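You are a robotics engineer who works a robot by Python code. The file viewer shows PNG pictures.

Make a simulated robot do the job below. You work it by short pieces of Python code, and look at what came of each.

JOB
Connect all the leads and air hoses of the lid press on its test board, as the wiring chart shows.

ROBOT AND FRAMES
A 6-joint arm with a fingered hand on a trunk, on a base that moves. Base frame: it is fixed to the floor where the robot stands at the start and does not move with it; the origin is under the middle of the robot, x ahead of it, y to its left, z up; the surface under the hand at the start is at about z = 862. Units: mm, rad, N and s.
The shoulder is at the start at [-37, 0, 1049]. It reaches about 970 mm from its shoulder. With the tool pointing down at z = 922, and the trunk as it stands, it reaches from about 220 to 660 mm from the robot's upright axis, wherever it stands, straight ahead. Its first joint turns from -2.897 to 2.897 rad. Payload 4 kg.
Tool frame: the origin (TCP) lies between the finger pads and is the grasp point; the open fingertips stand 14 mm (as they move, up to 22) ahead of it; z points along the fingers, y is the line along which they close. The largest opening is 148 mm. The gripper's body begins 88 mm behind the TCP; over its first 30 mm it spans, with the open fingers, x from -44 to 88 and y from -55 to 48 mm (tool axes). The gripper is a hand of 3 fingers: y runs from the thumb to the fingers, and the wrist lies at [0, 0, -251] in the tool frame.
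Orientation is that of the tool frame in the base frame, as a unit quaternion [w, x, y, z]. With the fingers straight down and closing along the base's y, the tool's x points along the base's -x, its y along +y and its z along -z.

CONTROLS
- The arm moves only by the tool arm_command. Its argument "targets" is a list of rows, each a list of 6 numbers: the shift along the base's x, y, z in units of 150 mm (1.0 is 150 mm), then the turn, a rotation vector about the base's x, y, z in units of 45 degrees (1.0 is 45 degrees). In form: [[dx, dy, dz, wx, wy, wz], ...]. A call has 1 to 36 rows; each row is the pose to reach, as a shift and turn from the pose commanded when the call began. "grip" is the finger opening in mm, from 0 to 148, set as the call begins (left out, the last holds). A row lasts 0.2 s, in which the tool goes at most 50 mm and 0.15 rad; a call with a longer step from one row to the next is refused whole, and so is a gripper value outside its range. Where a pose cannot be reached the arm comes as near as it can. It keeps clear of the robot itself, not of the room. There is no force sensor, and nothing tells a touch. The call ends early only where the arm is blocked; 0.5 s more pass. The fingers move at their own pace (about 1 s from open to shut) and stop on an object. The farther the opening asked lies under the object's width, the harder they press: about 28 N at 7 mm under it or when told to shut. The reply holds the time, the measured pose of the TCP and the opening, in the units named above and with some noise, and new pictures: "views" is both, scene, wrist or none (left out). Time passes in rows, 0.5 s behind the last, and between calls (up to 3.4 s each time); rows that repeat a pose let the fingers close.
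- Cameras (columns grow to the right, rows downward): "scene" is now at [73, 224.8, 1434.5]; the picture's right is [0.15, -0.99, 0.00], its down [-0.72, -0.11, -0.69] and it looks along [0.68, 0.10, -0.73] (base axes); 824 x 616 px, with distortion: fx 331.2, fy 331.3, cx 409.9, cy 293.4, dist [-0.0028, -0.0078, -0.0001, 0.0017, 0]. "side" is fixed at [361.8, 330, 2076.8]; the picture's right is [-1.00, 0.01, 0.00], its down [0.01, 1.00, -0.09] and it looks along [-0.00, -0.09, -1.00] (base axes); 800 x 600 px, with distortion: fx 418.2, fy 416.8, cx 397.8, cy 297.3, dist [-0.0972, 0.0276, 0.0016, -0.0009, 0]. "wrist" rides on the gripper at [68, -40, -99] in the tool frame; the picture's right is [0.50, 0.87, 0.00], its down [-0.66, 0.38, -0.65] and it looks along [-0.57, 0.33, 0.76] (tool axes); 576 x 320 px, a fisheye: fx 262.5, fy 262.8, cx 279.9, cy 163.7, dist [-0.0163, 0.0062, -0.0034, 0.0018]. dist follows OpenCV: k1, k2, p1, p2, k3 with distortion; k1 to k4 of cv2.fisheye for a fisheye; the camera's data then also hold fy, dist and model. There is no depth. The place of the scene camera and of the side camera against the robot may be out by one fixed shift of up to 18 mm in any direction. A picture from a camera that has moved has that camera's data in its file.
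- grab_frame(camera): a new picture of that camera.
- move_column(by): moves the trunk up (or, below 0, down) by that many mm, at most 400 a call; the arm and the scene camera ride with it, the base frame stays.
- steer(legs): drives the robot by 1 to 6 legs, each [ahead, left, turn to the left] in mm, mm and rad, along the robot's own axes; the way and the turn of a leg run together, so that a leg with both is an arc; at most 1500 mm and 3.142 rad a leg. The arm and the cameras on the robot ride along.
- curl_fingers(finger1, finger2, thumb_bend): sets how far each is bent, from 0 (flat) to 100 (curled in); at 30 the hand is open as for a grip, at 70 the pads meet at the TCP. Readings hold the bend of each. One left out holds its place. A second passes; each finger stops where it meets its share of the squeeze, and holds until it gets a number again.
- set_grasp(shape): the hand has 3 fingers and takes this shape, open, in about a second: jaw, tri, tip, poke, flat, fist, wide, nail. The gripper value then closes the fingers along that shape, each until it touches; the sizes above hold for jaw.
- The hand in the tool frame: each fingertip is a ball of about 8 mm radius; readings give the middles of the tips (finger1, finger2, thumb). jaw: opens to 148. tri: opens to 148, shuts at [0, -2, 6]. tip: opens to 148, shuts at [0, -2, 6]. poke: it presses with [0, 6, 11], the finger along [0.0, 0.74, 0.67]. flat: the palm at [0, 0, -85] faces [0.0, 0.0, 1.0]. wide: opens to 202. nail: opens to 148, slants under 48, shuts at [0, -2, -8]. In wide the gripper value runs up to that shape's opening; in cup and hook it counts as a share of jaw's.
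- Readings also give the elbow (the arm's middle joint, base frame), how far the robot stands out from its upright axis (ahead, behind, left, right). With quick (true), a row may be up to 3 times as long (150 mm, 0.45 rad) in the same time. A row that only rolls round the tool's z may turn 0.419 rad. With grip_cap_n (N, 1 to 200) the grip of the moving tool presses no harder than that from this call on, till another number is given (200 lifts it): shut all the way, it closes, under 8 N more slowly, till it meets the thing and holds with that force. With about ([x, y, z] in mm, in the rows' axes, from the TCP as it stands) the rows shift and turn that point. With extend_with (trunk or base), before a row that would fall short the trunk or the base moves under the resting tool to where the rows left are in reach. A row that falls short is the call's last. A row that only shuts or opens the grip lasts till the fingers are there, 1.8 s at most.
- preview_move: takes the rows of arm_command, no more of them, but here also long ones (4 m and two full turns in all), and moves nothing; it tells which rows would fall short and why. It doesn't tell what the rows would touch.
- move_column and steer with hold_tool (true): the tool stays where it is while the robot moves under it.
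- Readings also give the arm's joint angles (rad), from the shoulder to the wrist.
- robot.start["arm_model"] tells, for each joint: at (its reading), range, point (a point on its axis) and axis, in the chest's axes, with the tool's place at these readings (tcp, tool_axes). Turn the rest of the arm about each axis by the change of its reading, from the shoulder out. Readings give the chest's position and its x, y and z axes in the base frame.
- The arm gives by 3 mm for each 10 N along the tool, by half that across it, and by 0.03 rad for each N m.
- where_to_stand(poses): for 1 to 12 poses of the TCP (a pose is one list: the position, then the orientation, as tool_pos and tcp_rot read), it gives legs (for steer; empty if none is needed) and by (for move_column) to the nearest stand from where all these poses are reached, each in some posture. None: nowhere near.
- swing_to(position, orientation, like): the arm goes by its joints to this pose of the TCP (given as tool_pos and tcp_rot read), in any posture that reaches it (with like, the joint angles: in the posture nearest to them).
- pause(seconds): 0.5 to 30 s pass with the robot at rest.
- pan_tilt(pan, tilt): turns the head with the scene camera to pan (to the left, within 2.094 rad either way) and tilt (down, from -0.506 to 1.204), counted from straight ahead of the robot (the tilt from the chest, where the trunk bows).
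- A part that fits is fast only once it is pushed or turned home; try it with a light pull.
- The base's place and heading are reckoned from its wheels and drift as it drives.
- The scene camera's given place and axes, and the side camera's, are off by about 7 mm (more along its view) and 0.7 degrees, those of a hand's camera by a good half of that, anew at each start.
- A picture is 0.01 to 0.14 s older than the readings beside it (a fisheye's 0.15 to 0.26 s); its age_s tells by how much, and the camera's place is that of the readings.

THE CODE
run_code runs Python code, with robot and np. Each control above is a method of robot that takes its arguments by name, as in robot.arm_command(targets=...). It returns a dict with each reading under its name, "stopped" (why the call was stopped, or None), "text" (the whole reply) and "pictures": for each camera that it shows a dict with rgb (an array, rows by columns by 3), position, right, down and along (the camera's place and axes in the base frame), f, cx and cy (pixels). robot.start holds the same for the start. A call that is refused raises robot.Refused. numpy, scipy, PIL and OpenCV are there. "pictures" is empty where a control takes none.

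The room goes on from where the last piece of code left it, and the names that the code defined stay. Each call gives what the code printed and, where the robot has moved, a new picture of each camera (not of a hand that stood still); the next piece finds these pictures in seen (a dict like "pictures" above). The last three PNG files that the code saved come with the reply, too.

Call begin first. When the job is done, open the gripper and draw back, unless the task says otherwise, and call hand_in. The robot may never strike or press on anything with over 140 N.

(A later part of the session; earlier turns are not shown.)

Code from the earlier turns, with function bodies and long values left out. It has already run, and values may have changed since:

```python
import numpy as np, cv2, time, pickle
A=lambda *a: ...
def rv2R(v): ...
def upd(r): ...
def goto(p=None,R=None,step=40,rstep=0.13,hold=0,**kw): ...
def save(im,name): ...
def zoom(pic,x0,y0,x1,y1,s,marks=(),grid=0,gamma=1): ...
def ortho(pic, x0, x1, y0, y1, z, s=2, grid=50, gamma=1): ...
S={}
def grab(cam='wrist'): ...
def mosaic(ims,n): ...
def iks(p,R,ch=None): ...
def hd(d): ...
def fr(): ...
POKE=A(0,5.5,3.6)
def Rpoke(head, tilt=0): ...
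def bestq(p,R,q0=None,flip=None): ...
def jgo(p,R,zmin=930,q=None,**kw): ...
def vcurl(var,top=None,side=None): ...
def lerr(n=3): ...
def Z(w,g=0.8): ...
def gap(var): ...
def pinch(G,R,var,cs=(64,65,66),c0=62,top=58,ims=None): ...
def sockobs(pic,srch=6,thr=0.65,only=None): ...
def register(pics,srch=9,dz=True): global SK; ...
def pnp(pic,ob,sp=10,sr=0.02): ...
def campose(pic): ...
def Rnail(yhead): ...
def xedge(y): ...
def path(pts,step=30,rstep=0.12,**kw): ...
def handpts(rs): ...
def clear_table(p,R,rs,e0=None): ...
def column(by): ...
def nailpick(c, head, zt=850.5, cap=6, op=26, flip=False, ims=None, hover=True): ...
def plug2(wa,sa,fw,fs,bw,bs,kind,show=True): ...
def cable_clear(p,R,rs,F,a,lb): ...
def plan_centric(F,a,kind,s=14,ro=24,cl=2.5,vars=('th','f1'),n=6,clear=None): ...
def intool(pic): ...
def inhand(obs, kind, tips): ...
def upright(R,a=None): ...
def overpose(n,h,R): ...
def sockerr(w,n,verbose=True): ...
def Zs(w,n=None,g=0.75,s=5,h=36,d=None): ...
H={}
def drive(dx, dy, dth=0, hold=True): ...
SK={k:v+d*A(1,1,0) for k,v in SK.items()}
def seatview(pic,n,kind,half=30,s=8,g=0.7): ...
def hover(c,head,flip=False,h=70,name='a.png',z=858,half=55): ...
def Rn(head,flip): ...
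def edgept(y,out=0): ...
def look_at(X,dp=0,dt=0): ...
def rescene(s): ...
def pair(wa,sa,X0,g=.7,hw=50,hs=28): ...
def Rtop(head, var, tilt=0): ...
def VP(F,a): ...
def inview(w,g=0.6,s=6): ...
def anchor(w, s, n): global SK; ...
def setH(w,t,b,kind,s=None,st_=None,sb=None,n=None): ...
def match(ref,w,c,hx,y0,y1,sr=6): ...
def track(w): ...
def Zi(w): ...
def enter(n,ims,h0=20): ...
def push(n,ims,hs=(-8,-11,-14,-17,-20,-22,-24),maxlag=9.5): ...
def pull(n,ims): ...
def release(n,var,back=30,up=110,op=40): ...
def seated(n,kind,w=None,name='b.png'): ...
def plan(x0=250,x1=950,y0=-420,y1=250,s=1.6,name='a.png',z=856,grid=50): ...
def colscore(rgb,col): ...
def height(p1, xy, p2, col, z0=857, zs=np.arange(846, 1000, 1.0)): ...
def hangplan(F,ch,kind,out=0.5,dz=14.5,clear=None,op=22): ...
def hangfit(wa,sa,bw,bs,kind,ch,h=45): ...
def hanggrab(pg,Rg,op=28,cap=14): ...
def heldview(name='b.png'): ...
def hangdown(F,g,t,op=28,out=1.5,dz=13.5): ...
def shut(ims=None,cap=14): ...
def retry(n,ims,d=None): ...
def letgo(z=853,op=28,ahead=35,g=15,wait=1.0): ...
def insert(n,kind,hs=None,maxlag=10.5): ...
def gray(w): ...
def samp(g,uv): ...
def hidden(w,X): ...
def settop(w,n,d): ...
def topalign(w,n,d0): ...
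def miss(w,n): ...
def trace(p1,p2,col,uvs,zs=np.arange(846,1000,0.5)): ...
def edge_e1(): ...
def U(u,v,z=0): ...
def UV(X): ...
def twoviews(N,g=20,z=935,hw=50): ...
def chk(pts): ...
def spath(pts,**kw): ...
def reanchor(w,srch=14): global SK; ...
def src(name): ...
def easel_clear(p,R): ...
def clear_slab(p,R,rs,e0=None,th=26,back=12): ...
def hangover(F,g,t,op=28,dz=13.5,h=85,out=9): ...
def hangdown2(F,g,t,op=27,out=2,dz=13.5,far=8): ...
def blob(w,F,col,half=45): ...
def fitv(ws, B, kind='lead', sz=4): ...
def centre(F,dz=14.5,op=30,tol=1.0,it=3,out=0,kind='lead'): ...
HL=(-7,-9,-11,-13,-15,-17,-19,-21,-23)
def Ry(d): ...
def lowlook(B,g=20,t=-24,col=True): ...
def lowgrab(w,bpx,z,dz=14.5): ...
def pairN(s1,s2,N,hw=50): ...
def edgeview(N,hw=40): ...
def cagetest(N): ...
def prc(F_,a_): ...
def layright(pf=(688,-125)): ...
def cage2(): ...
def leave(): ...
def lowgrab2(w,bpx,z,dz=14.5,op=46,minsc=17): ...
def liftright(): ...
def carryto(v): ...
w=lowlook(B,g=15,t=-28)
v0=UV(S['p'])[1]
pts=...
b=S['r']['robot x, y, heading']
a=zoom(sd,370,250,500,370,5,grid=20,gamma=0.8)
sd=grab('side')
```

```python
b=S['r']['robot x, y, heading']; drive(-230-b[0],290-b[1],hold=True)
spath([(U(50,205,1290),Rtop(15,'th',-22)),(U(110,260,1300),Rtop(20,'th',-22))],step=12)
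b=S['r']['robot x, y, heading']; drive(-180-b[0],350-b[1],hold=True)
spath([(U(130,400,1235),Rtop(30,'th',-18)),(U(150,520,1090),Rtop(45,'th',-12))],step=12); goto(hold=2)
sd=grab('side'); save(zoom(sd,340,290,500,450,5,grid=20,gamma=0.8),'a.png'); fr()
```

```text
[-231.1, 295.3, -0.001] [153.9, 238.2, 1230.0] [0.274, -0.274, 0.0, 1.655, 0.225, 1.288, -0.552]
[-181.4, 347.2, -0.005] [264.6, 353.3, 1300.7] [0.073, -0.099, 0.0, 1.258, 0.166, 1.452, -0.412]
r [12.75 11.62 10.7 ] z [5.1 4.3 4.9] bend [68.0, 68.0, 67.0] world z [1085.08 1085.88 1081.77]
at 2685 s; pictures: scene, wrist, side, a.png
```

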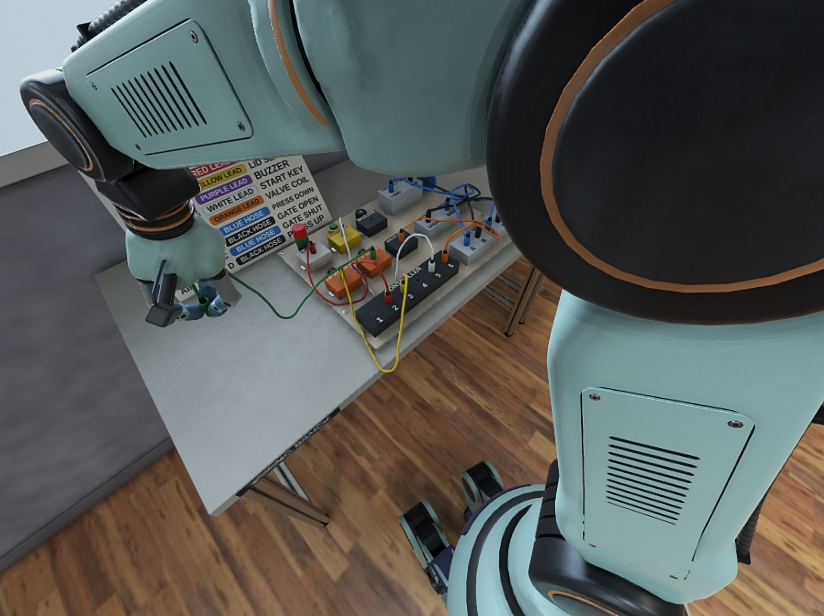

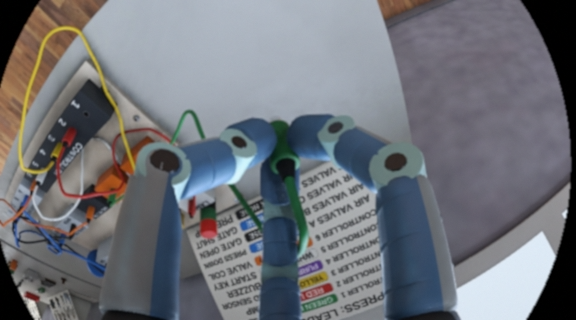

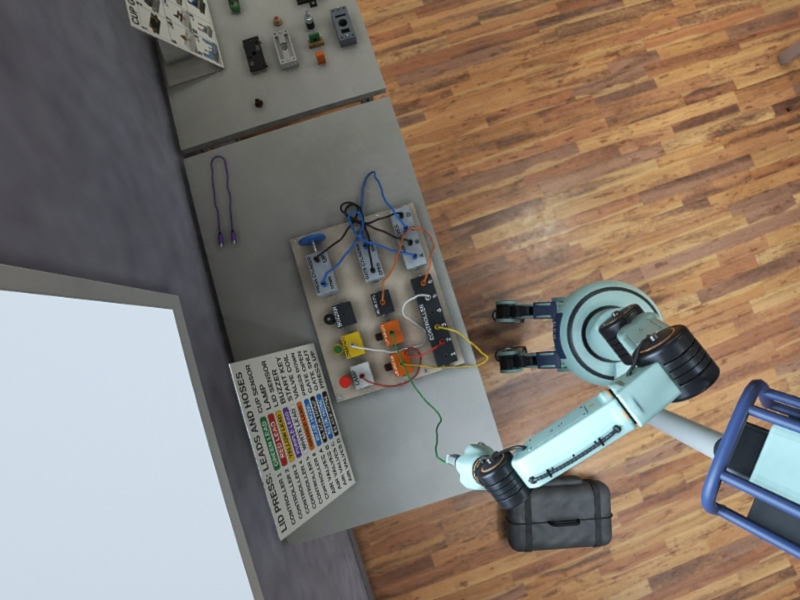

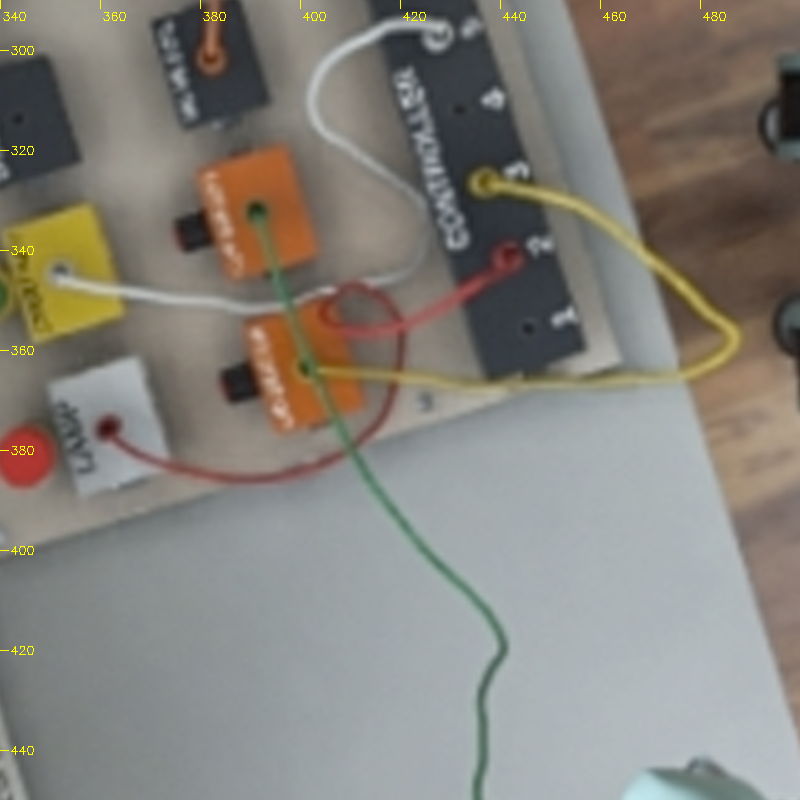

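```python
spath([(U(160,530,985),Rtop(55,'th',-10)),(U(110,440,985),Rtop(62,'th',-10))],step=12)
b=S['r']['robot x, y, heading']; drive(-200-b[0],320-b[1],hold=True)
n='C1'; spath([(U(92,360,1000),Rtop(65,'th',-11)),(SK[n]+A(0,0,100),Rtop(65,'th',-11))],step=12); goto(hold=3); fr()
w,s=heldview('a.png'); print(S['r']['joint angles'])
```

```text
[-200.5, 320.4, -0.0] [216.0, 526.7, 985.6] [-0.41, 0.154, 0.0, 1.829, 0.047, 0.859, -0.712]
r [12.75 11.62 10.7 ] z [5.1 4.3 4.9] bend [68.0, 68.0, 67.0] world z [992.55 993.28 989.6 ]
[-0.047, 0.105, 0.0, 1.85, 0.197, 0.929, -1.199]
at 2694 s; pictures: scene, wrist, side, a.png
```

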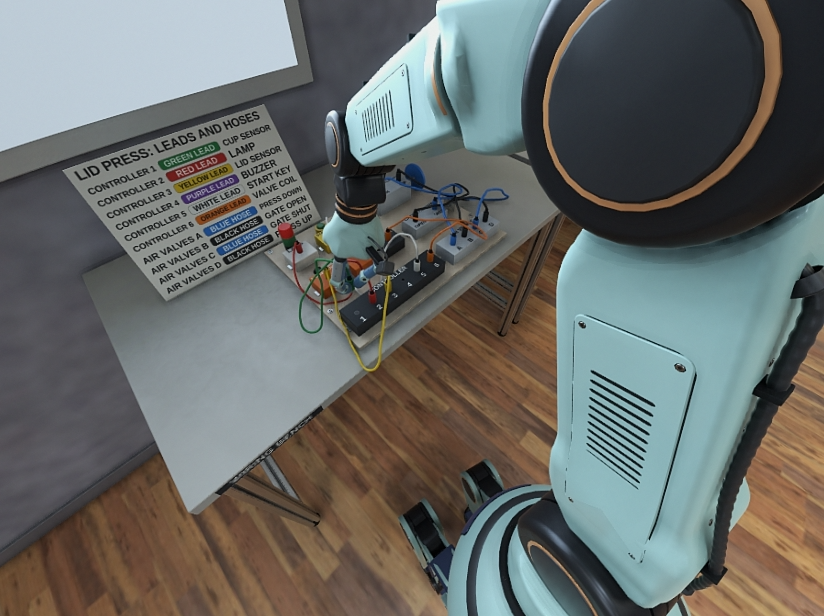

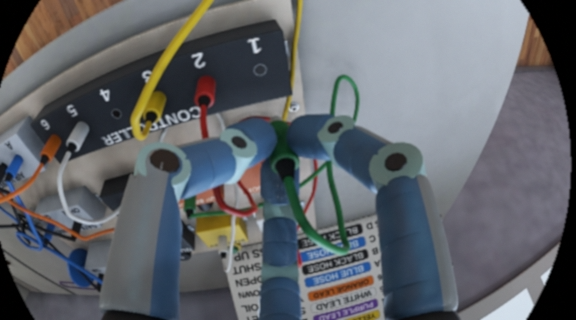

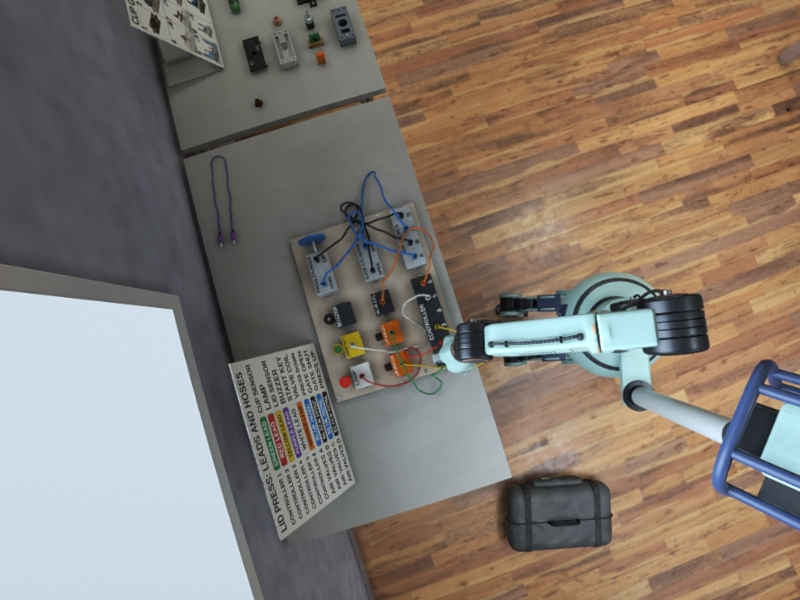

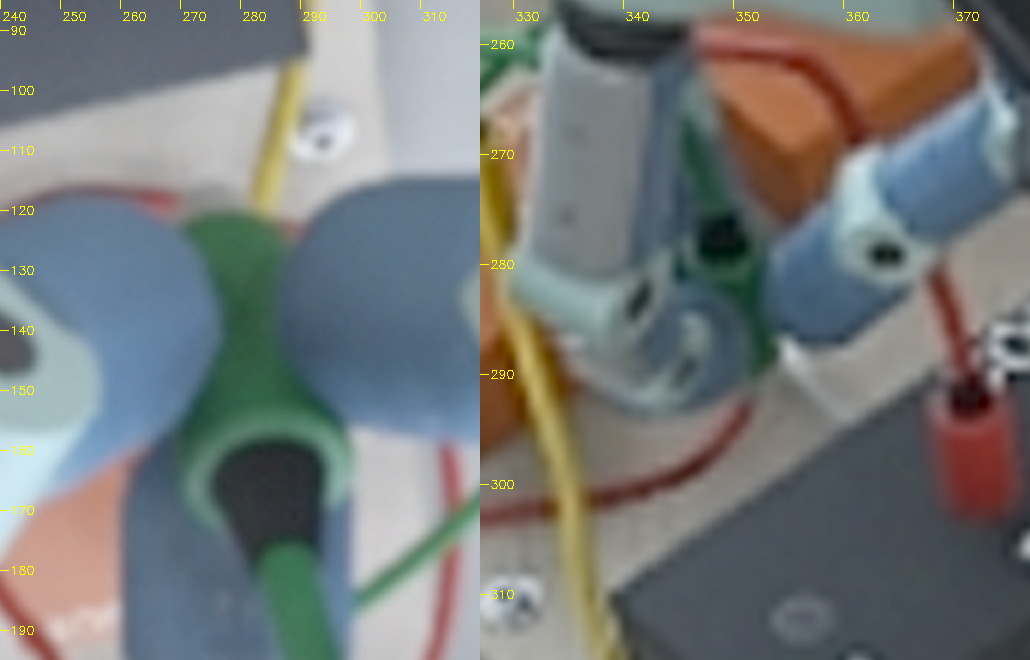

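```python
reanchor(w); H.pop('top',None); H.pop('d',None)
setH(w,(276.3,122.5),(284.4,164.4),'lead'); print(H['T'],H['a'],S['R']@H['a'])
if H['a'][2]>0.93: ok=insert('C1','lead',HL,8.0)
```

```text
reanchor ['C1', 'C4'] [-0.63  0.88  0.  ]
tip [ 0.36 -2.47 28.64] back [ 0.61  2.03 -4.26] axis [-0.01 -0.14  0.99] tilt 7.8 cost 0.0 sd [0.92 0.58 1.57]
[ 0.33 -2.99 32.4 ] [-0.01 -0.14  0.99] [ 0.03  0.04 -1.  ]
track [1. 0.] 0.95 [-0.25 -0.25] 0.99
miss [  0.79   1.07 -17.97]
track [2.   0.25] 0.9 [-0.25 -0.25] 0.99
miss [  0.9   -1.11 -12.81]
miss [ 0.4   0.39 -5.96]
at -5: miss [-0.26 -0.31  3.57] lag 0.3 back moved [-1.   0.5] 0.97
-7 lag 2.3 hand depth 4.9 slip [-1.25  0.5 ] 0.96
-9 lag 3.6 hand depth 5.6 slip [-1.25  0.75] 0.97
-11 lag 4.6 hand depth 6.4 slip [-1.25  1.25] 0.96
-13 lag 3.2 hand depth 9.2 slip [-1.5  1.5] 0.96
-15 lag 2.7 hand depth 10.9 slip [-1.25  1.25] 0.97
-17 lag 4.2 hand depth 12.2 slip [-1.   1.5] 0.97
-19 lag 6.6 hand depth 12.5 slip [-0.25  2.  ] 0.97
-21 lag 8.3 hand depth 12.8 slip [-0.25  2.25] 0.97
pull 0.5 lag 1.5 hand depth 11.2
pull 3.0 lag -0.8 hand depth 11.0
pull 0.5 lag 1.5 hand depth 11.2
True
at 2708 s; pictures: scene, wrist, side, a.png
```

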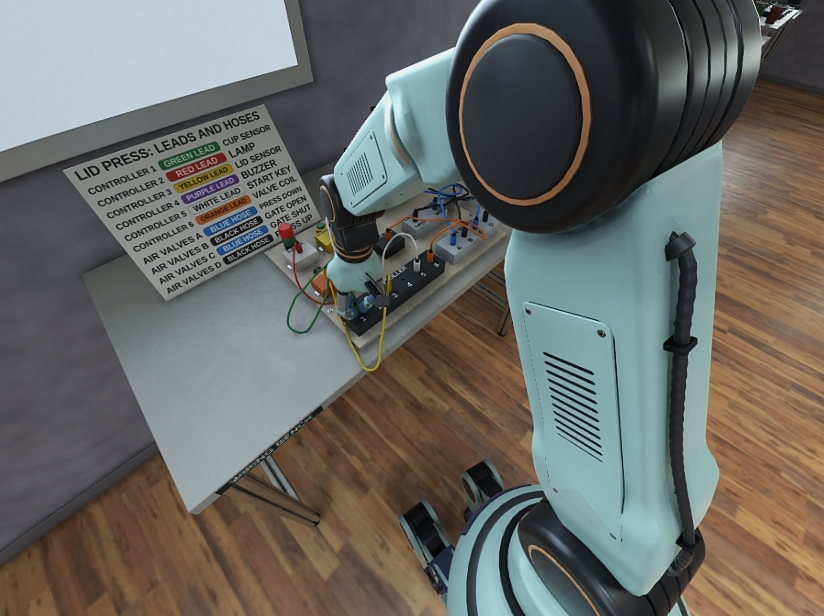

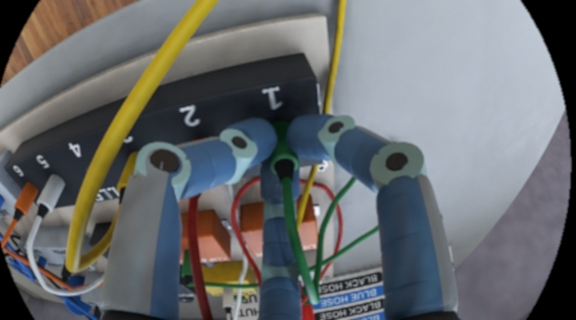

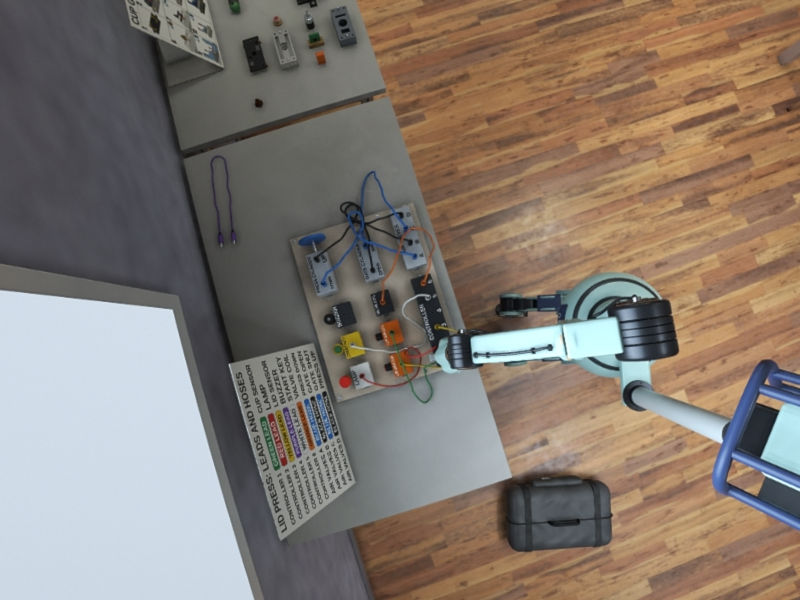

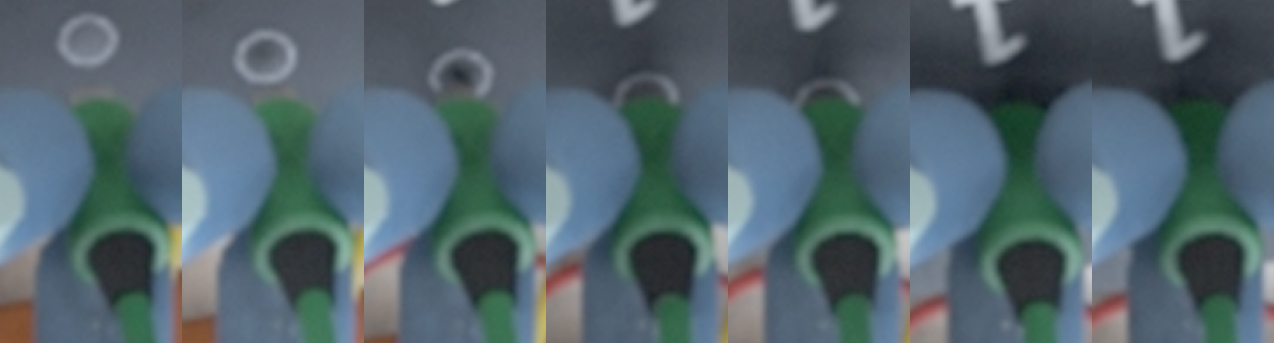

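```python
release('C1','th',back=10,up=80,op=28); goto(hold=3)
seated('C1','lead',name='a.png')
s=grab('scene'); save(zoom(s,330,250,450,340,8,grid=20,gamma=0.7),'b.png')
```

```text
C1 front face above the top: 1.8 mm
at 2712 s; pictures: scene, wrist, side, a.png, b.png
```

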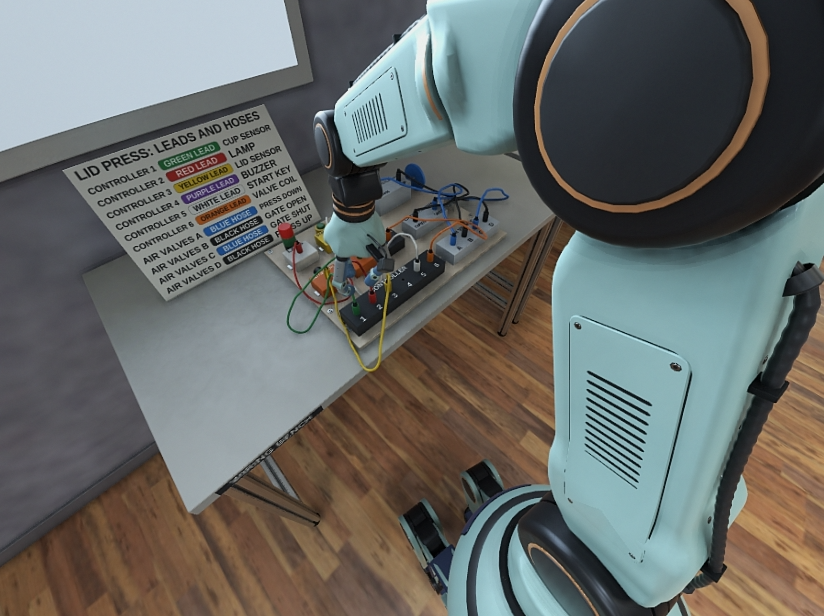

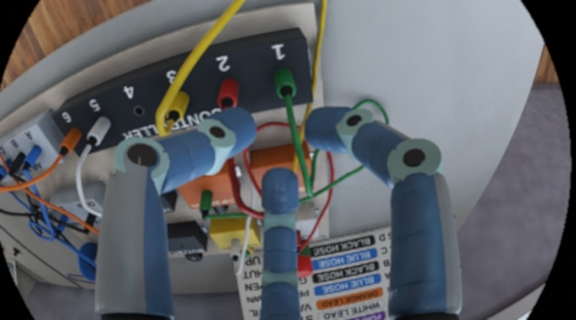

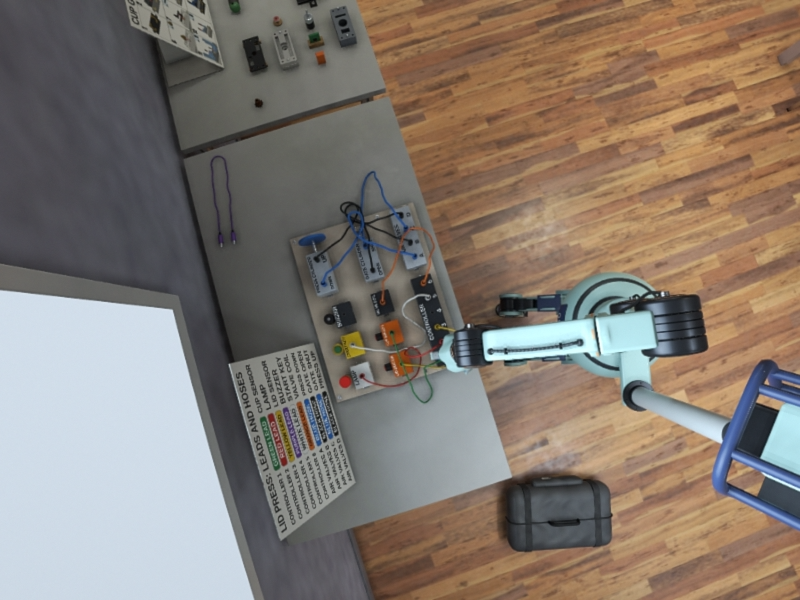

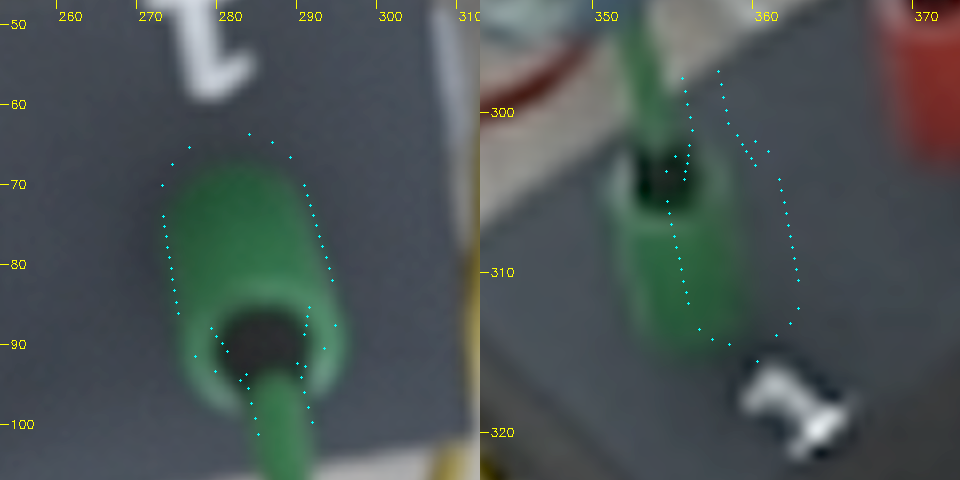

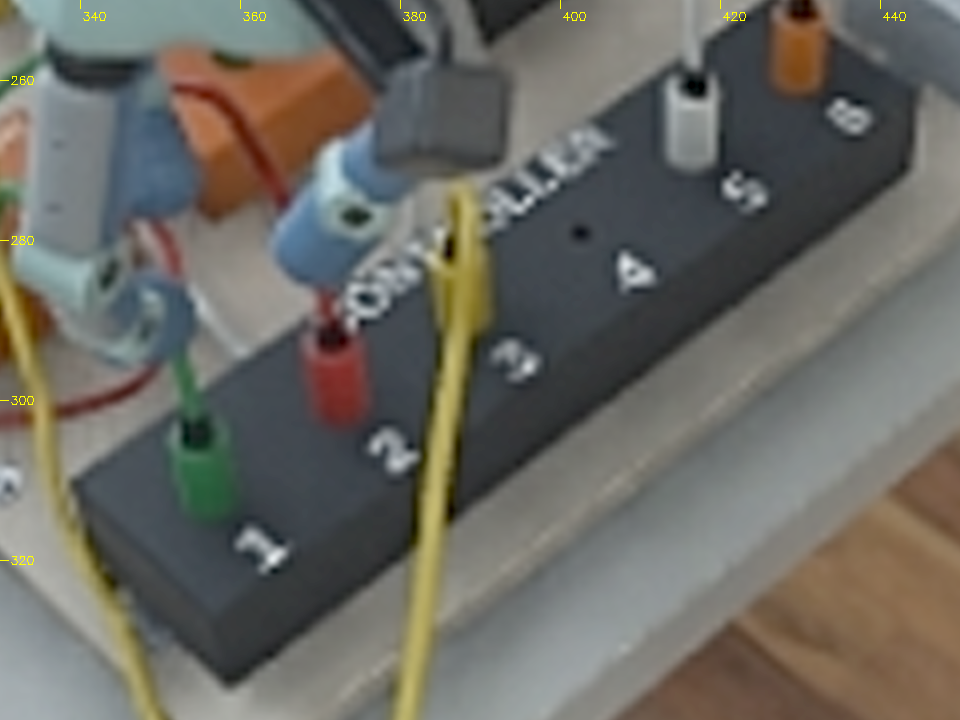

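```python
p=S['cp'].copy()
spath([(p+A(0,0,100),S['cR']),(p+A(20,-40,150),Rtop(17,'th',0))],step=25)
b=S['r']['robot x, y, heading']; drive(-20-b[0],-200-b[1],hold=False)
print(Rpoke(17,0),Rpoke(17,25),Rpoke(17,-25),sep='\n'); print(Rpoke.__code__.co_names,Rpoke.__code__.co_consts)
print(S['r']['robot x, y, heading'],S['p'])
```

```text
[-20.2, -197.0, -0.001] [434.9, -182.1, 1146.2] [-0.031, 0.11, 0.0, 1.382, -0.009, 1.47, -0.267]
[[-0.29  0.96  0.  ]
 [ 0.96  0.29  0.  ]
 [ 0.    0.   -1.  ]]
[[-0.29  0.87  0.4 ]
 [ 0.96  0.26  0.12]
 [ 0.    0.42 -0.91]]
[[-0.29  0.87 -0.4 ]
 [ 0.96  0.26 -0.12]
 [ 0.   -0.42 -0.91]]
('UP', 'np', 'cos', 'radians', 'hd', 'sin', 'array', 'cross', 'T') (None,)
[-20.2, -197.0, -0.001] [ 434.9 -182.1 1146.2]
at 2720 s; pictures: scene, wrist, side
```

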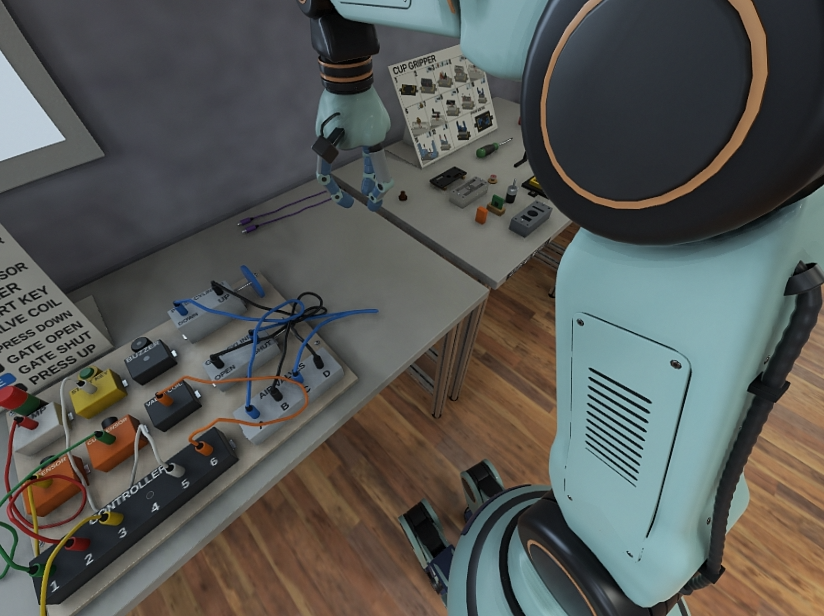

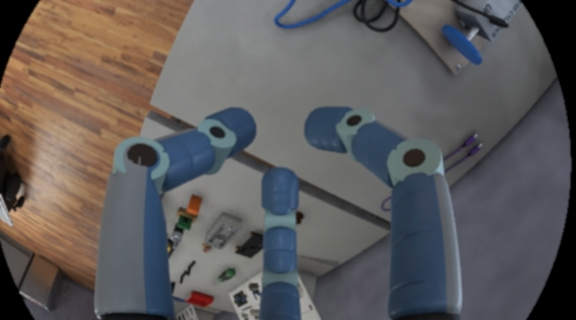

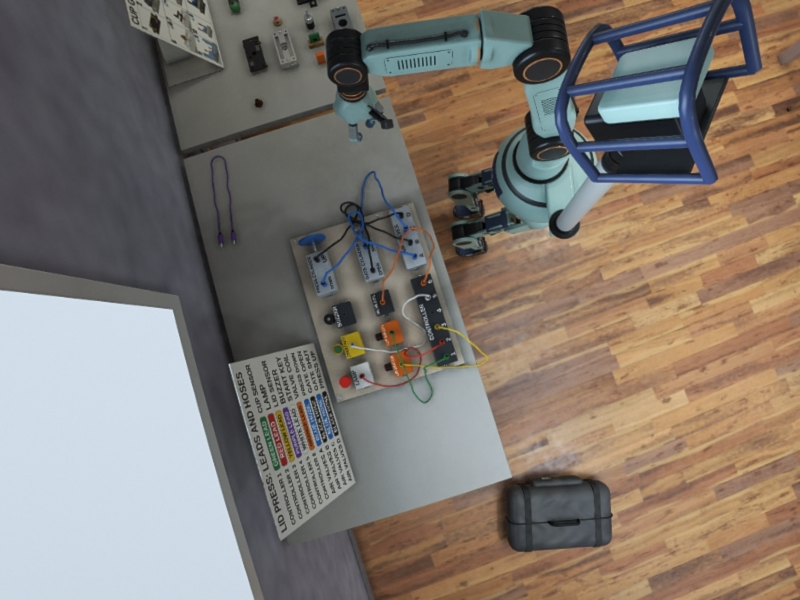

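```python
b=S['r']['robot x, y, heading']; drive(90-b[0],-142-b[1],hold=False); b=S['r']['robot x, y, heading']; drive(116-b[0],-141-b[1],hold=False)
upd(robot.set_grasp(shape='poke')); print(S['r']['fingertips'],S['r']['bend'])
def Rlean(g,t,az=5): return rv2R(-np.radians(t)*hd(az+90))@Rpoke(g,0)
try: rv2R
except NameError:
    from scipy.spatial.transform import Rotation as _Ro
    rv2R=lambda v:_Ro.from_rotvec(v).as_matrix()
R=Rlean(-90,28); print(R)
T=U(588,-365,859.5)
for g in (-90,-120,-150):
    for t in (22,26,30):
        R=Rlean(g,t); print(g,t,[q.round(2) for q in iks(T-R@POKE,R)][:1])
```

```text
[93.1, -141.5, 0.001] [546.1, -128.8, 1146.4] [-0.031, 0.11, 0.0, 1.382, -0.009, 1.47, -0.267]
[112.4, -139.6, -0.002] [567.8, -129.6, 1145.3] [-0.031, 0.11, 0.0, 1.382, -0.009, 1.47, -0.267]
[[15.1, 8.3, -29.9], [-16.1, 9.0, -30.1], [-0.5, 5.3, 4.5]] [77.0, 77.0, 93.0]
[[ 0.88  0.01  0.47]
 [-0.01 -1.    0.04]
 [ 0.47 -0.04 -0.88]]
-90 22 []
-90 26 [array([-0.04,  1.12,  0.43,  0.02,  0.95,  1.6 ])]
-90 30 [array([-0.04,  1.01,  0.69,  0.03,  0.74,  1.59])]
-120 22 []
-120 26 [array([-0.04,  1.16,  0.36,  0.02,  0.99,  2.13])]
-120 30 [array([-0.04,  1.02,  0.66,  0.03,  0.76,  2.12])]
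-150 22 []
-150 26 [array([-0.04,  1.2 ,  0.26,  0.02,  1.04,  2.65])]
-150 30 [array([-0.04,  1.03,  0.64,  0.03,  0.77,  2.64])]
at 2725 s; pictures: scene, wrist, side
```

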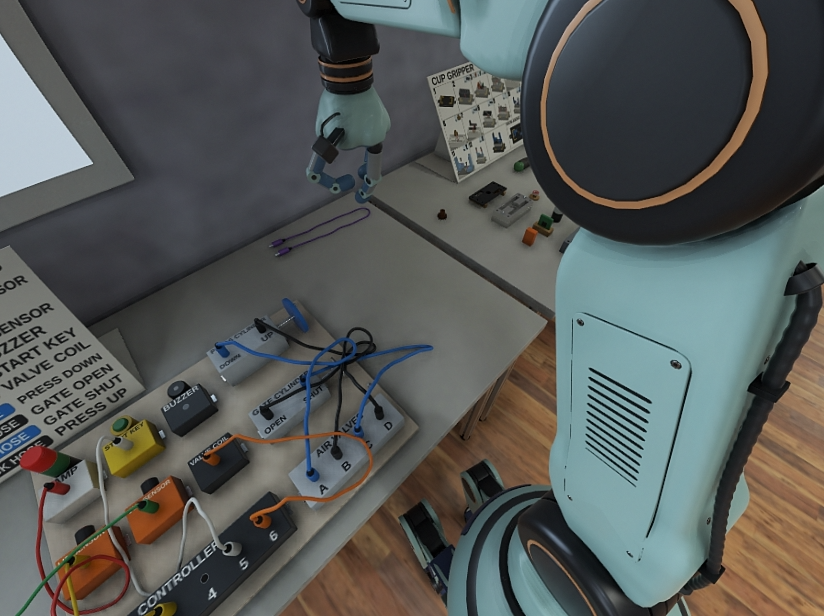

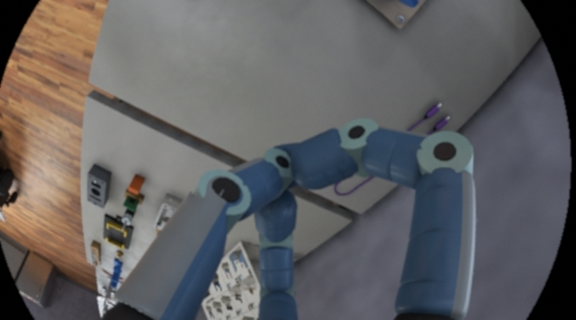

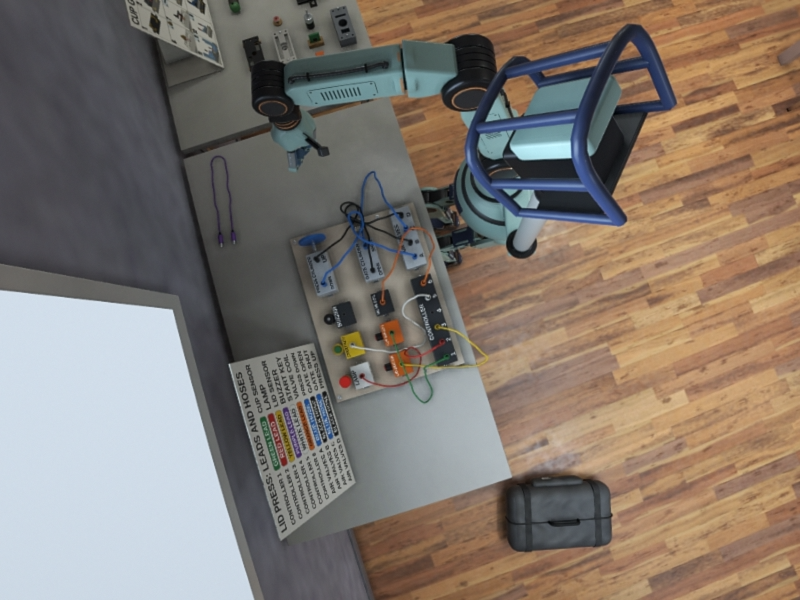

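```python
R=Rlean(-158,29); T=U(586,-365,859.5)
spath([(A(620,-130,1080),Rlean(-60,8)),(A(720,-125,1000),Rlean(-150,20)),(T+A(-15,0,55)-R@POKE,R)],step=22); goto(hold=3)
w=grab(); c=T
save(ortho(w,c[0]-110,c[0]+70,c[1]-130,c[1]+150,852.2,s=4,grid=20,gamma=0.7),'a.png'); print(T,S['p']-S['cp'],S['r']['joint angles'])
```

```text
[ 903.25 -108.57  859.5 ] [-0.25  1.22  2.9 ] [-0.04, 0.899, 0.0, 0.742, 0.024, 0.813, 2.784]
at 2734 s; pictures: scene, wrist, side, a.png
```

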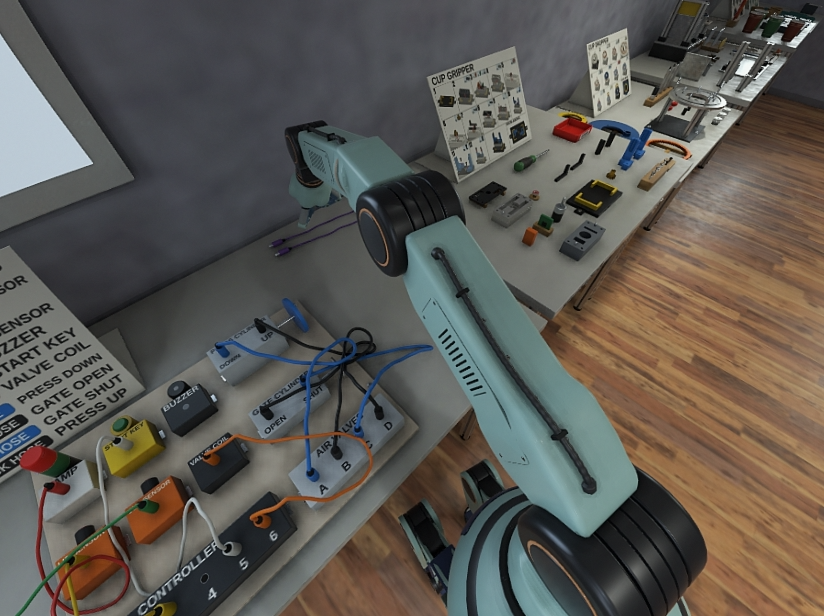

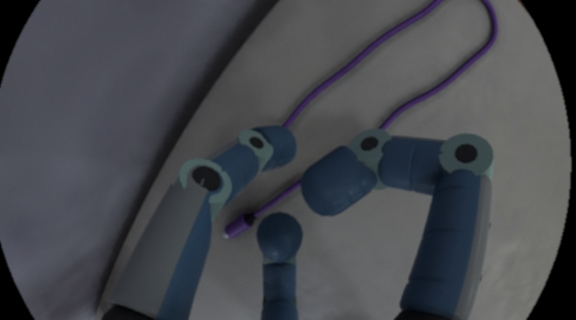

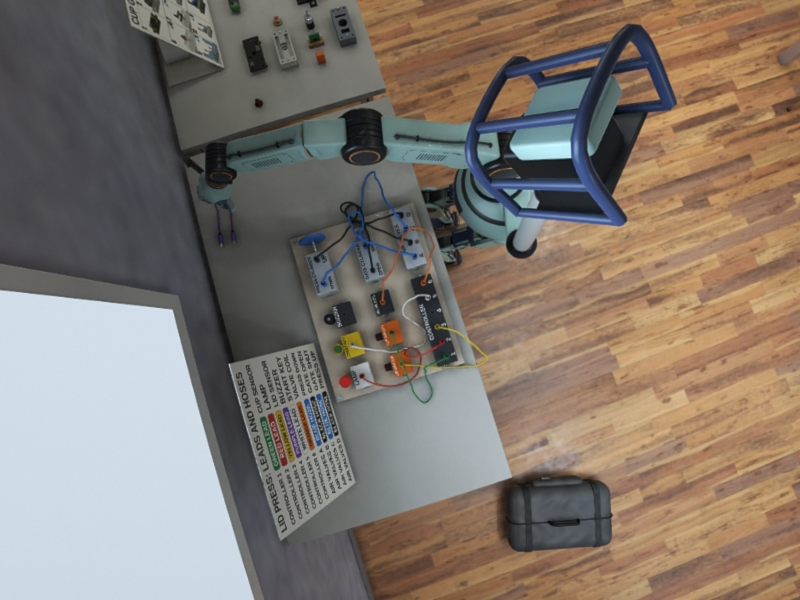

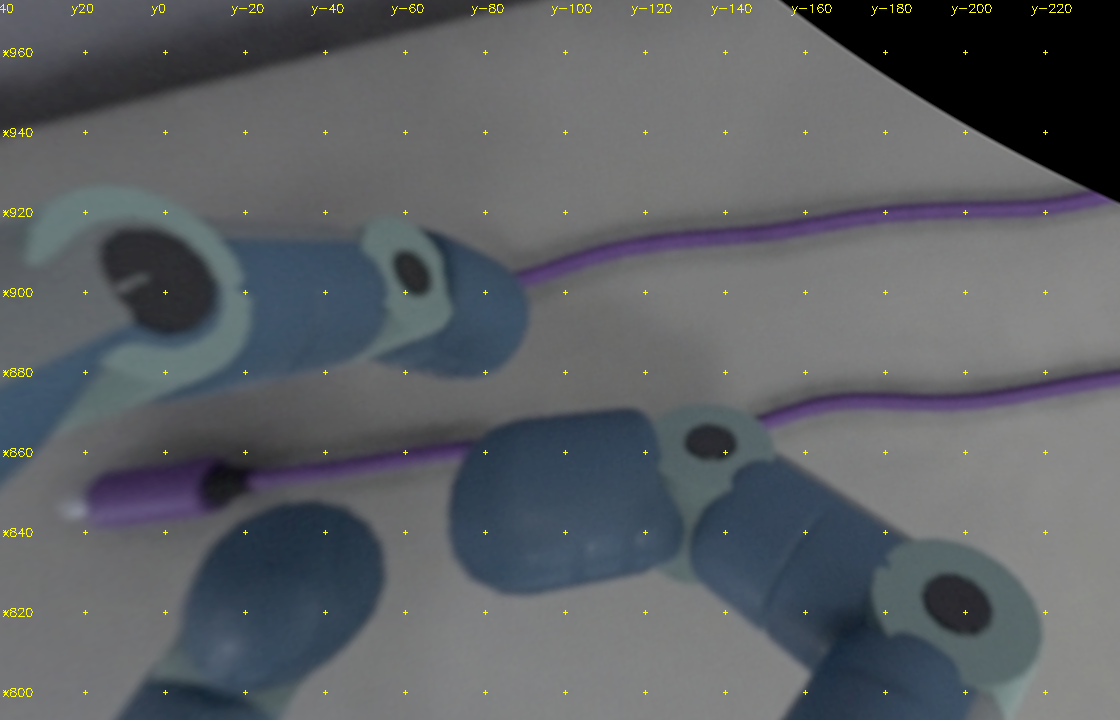

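```python
T=A(889,-140,859.5)
spath([(T+A(0,0,22)-R@POKE,R)],step=10); goto(hold=2); e=S['p']+S['R']@POKE-(S['cp']+R@POKE); print(e)
goto(T-e+A(0,0,4)-R@POKE,step=5,hold=2); e=S['p']+S['R']@POKE-(S['cp']+R@POKE); print(e)
goto(T-e-R@POKE,step=2,hold=2); print('tip',S['p']+S['R']@POKE); ims=[grab()['rgb']]
for k in range(3):
    tip=S['p']+S['R']@POKE
    goto(S['cp']+A(-40,-2,np.clip(859.3-tip[2],-1.5,1.5)),step=7,hold=1); print('tip',S['p']+S['R']@POKE); ims.append(grab()['rgb'])
save(mosaic(ims,2),'a.png')
```

```text
[0.3  0.18 1.39]
[1.4  0.25 0.18]
tip [ 888.5  -141.12  860.79]
tip [ 847.4  -142.82  859.09]
tip [ 808.1  -144.64  858.9 ]
tip [ 768.6  -145.34  858.8 ]
at 2743 s; pictures: scene, wrist, side, a.png
```

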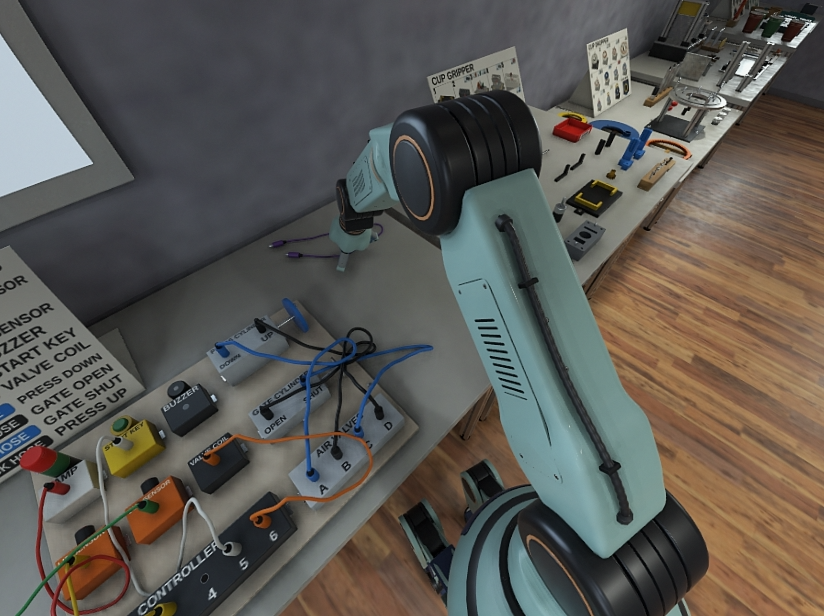

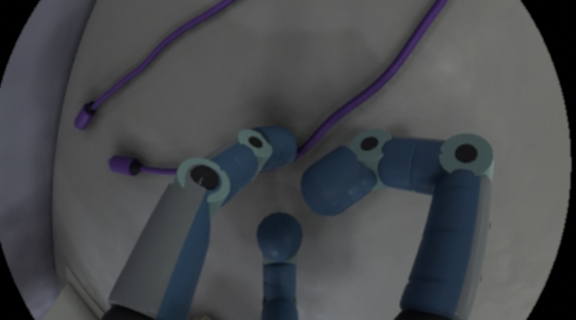

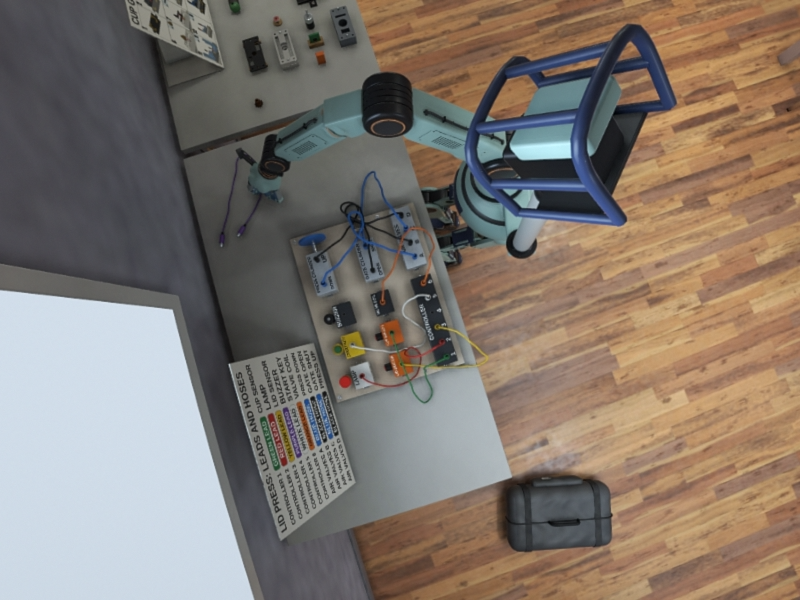

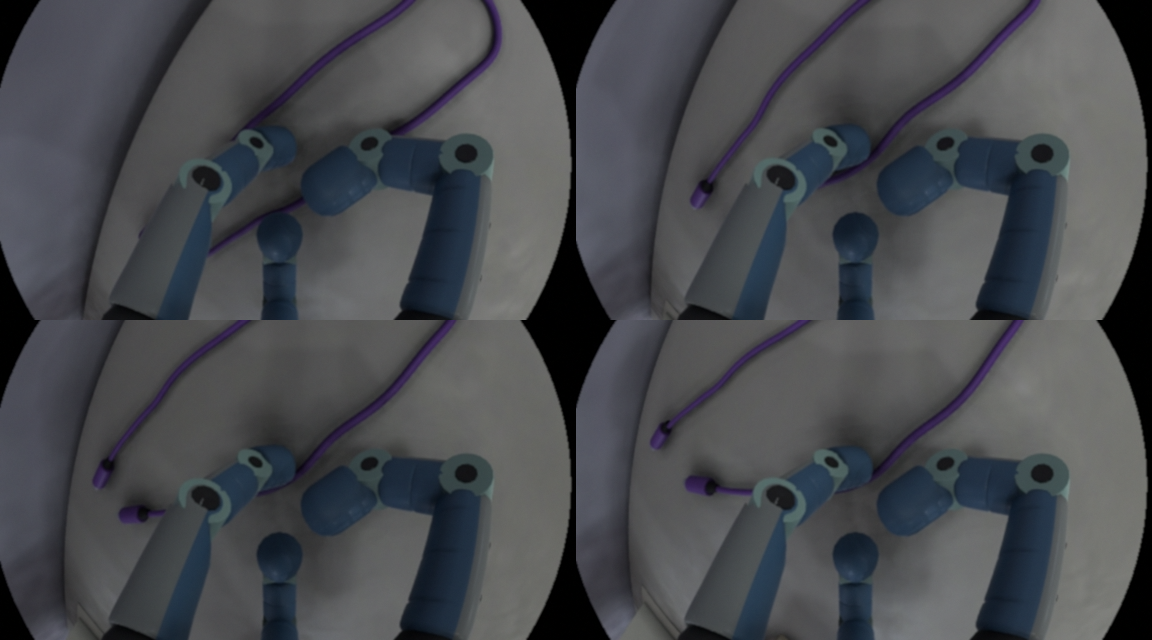

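```python
for k in range(2):
    tip=S['p']+S['R']@POKE
    goto(S['cp']+A(-38,-1,np.clip(859.3-tip[2],-1.5,1.5)),step=7,hold=1); print('tip',S['p']+S['R']@POKE)
p=S['cp'].copy(); goto(p+A(8,0,3),step=4); spath([(p+A(10,0,40),R),(p+A(-10,0,110),Rlean(-120,10)),(A(690,-120,990),Rn(60,True))],step=18)
upd(robot.set_grasp(shape='nail')); goto(grip=22,hold=2)
w=grab(); save(ortho(w,660,920,-300,40,852.2,s=3,grid=20,gamma=0.7),'a.png')
sd=grab('side'); save(zoom(sd,190,130,330,270,6,grid=10,gamma=0.8),'b.png')
```

```text
tip [ 729.7  -146.73  859.1 ]
tip [ 693.3  -148.24  860.6 ]
at 2757 s; pictures: scene, wrist, side, a.png, b.png
```

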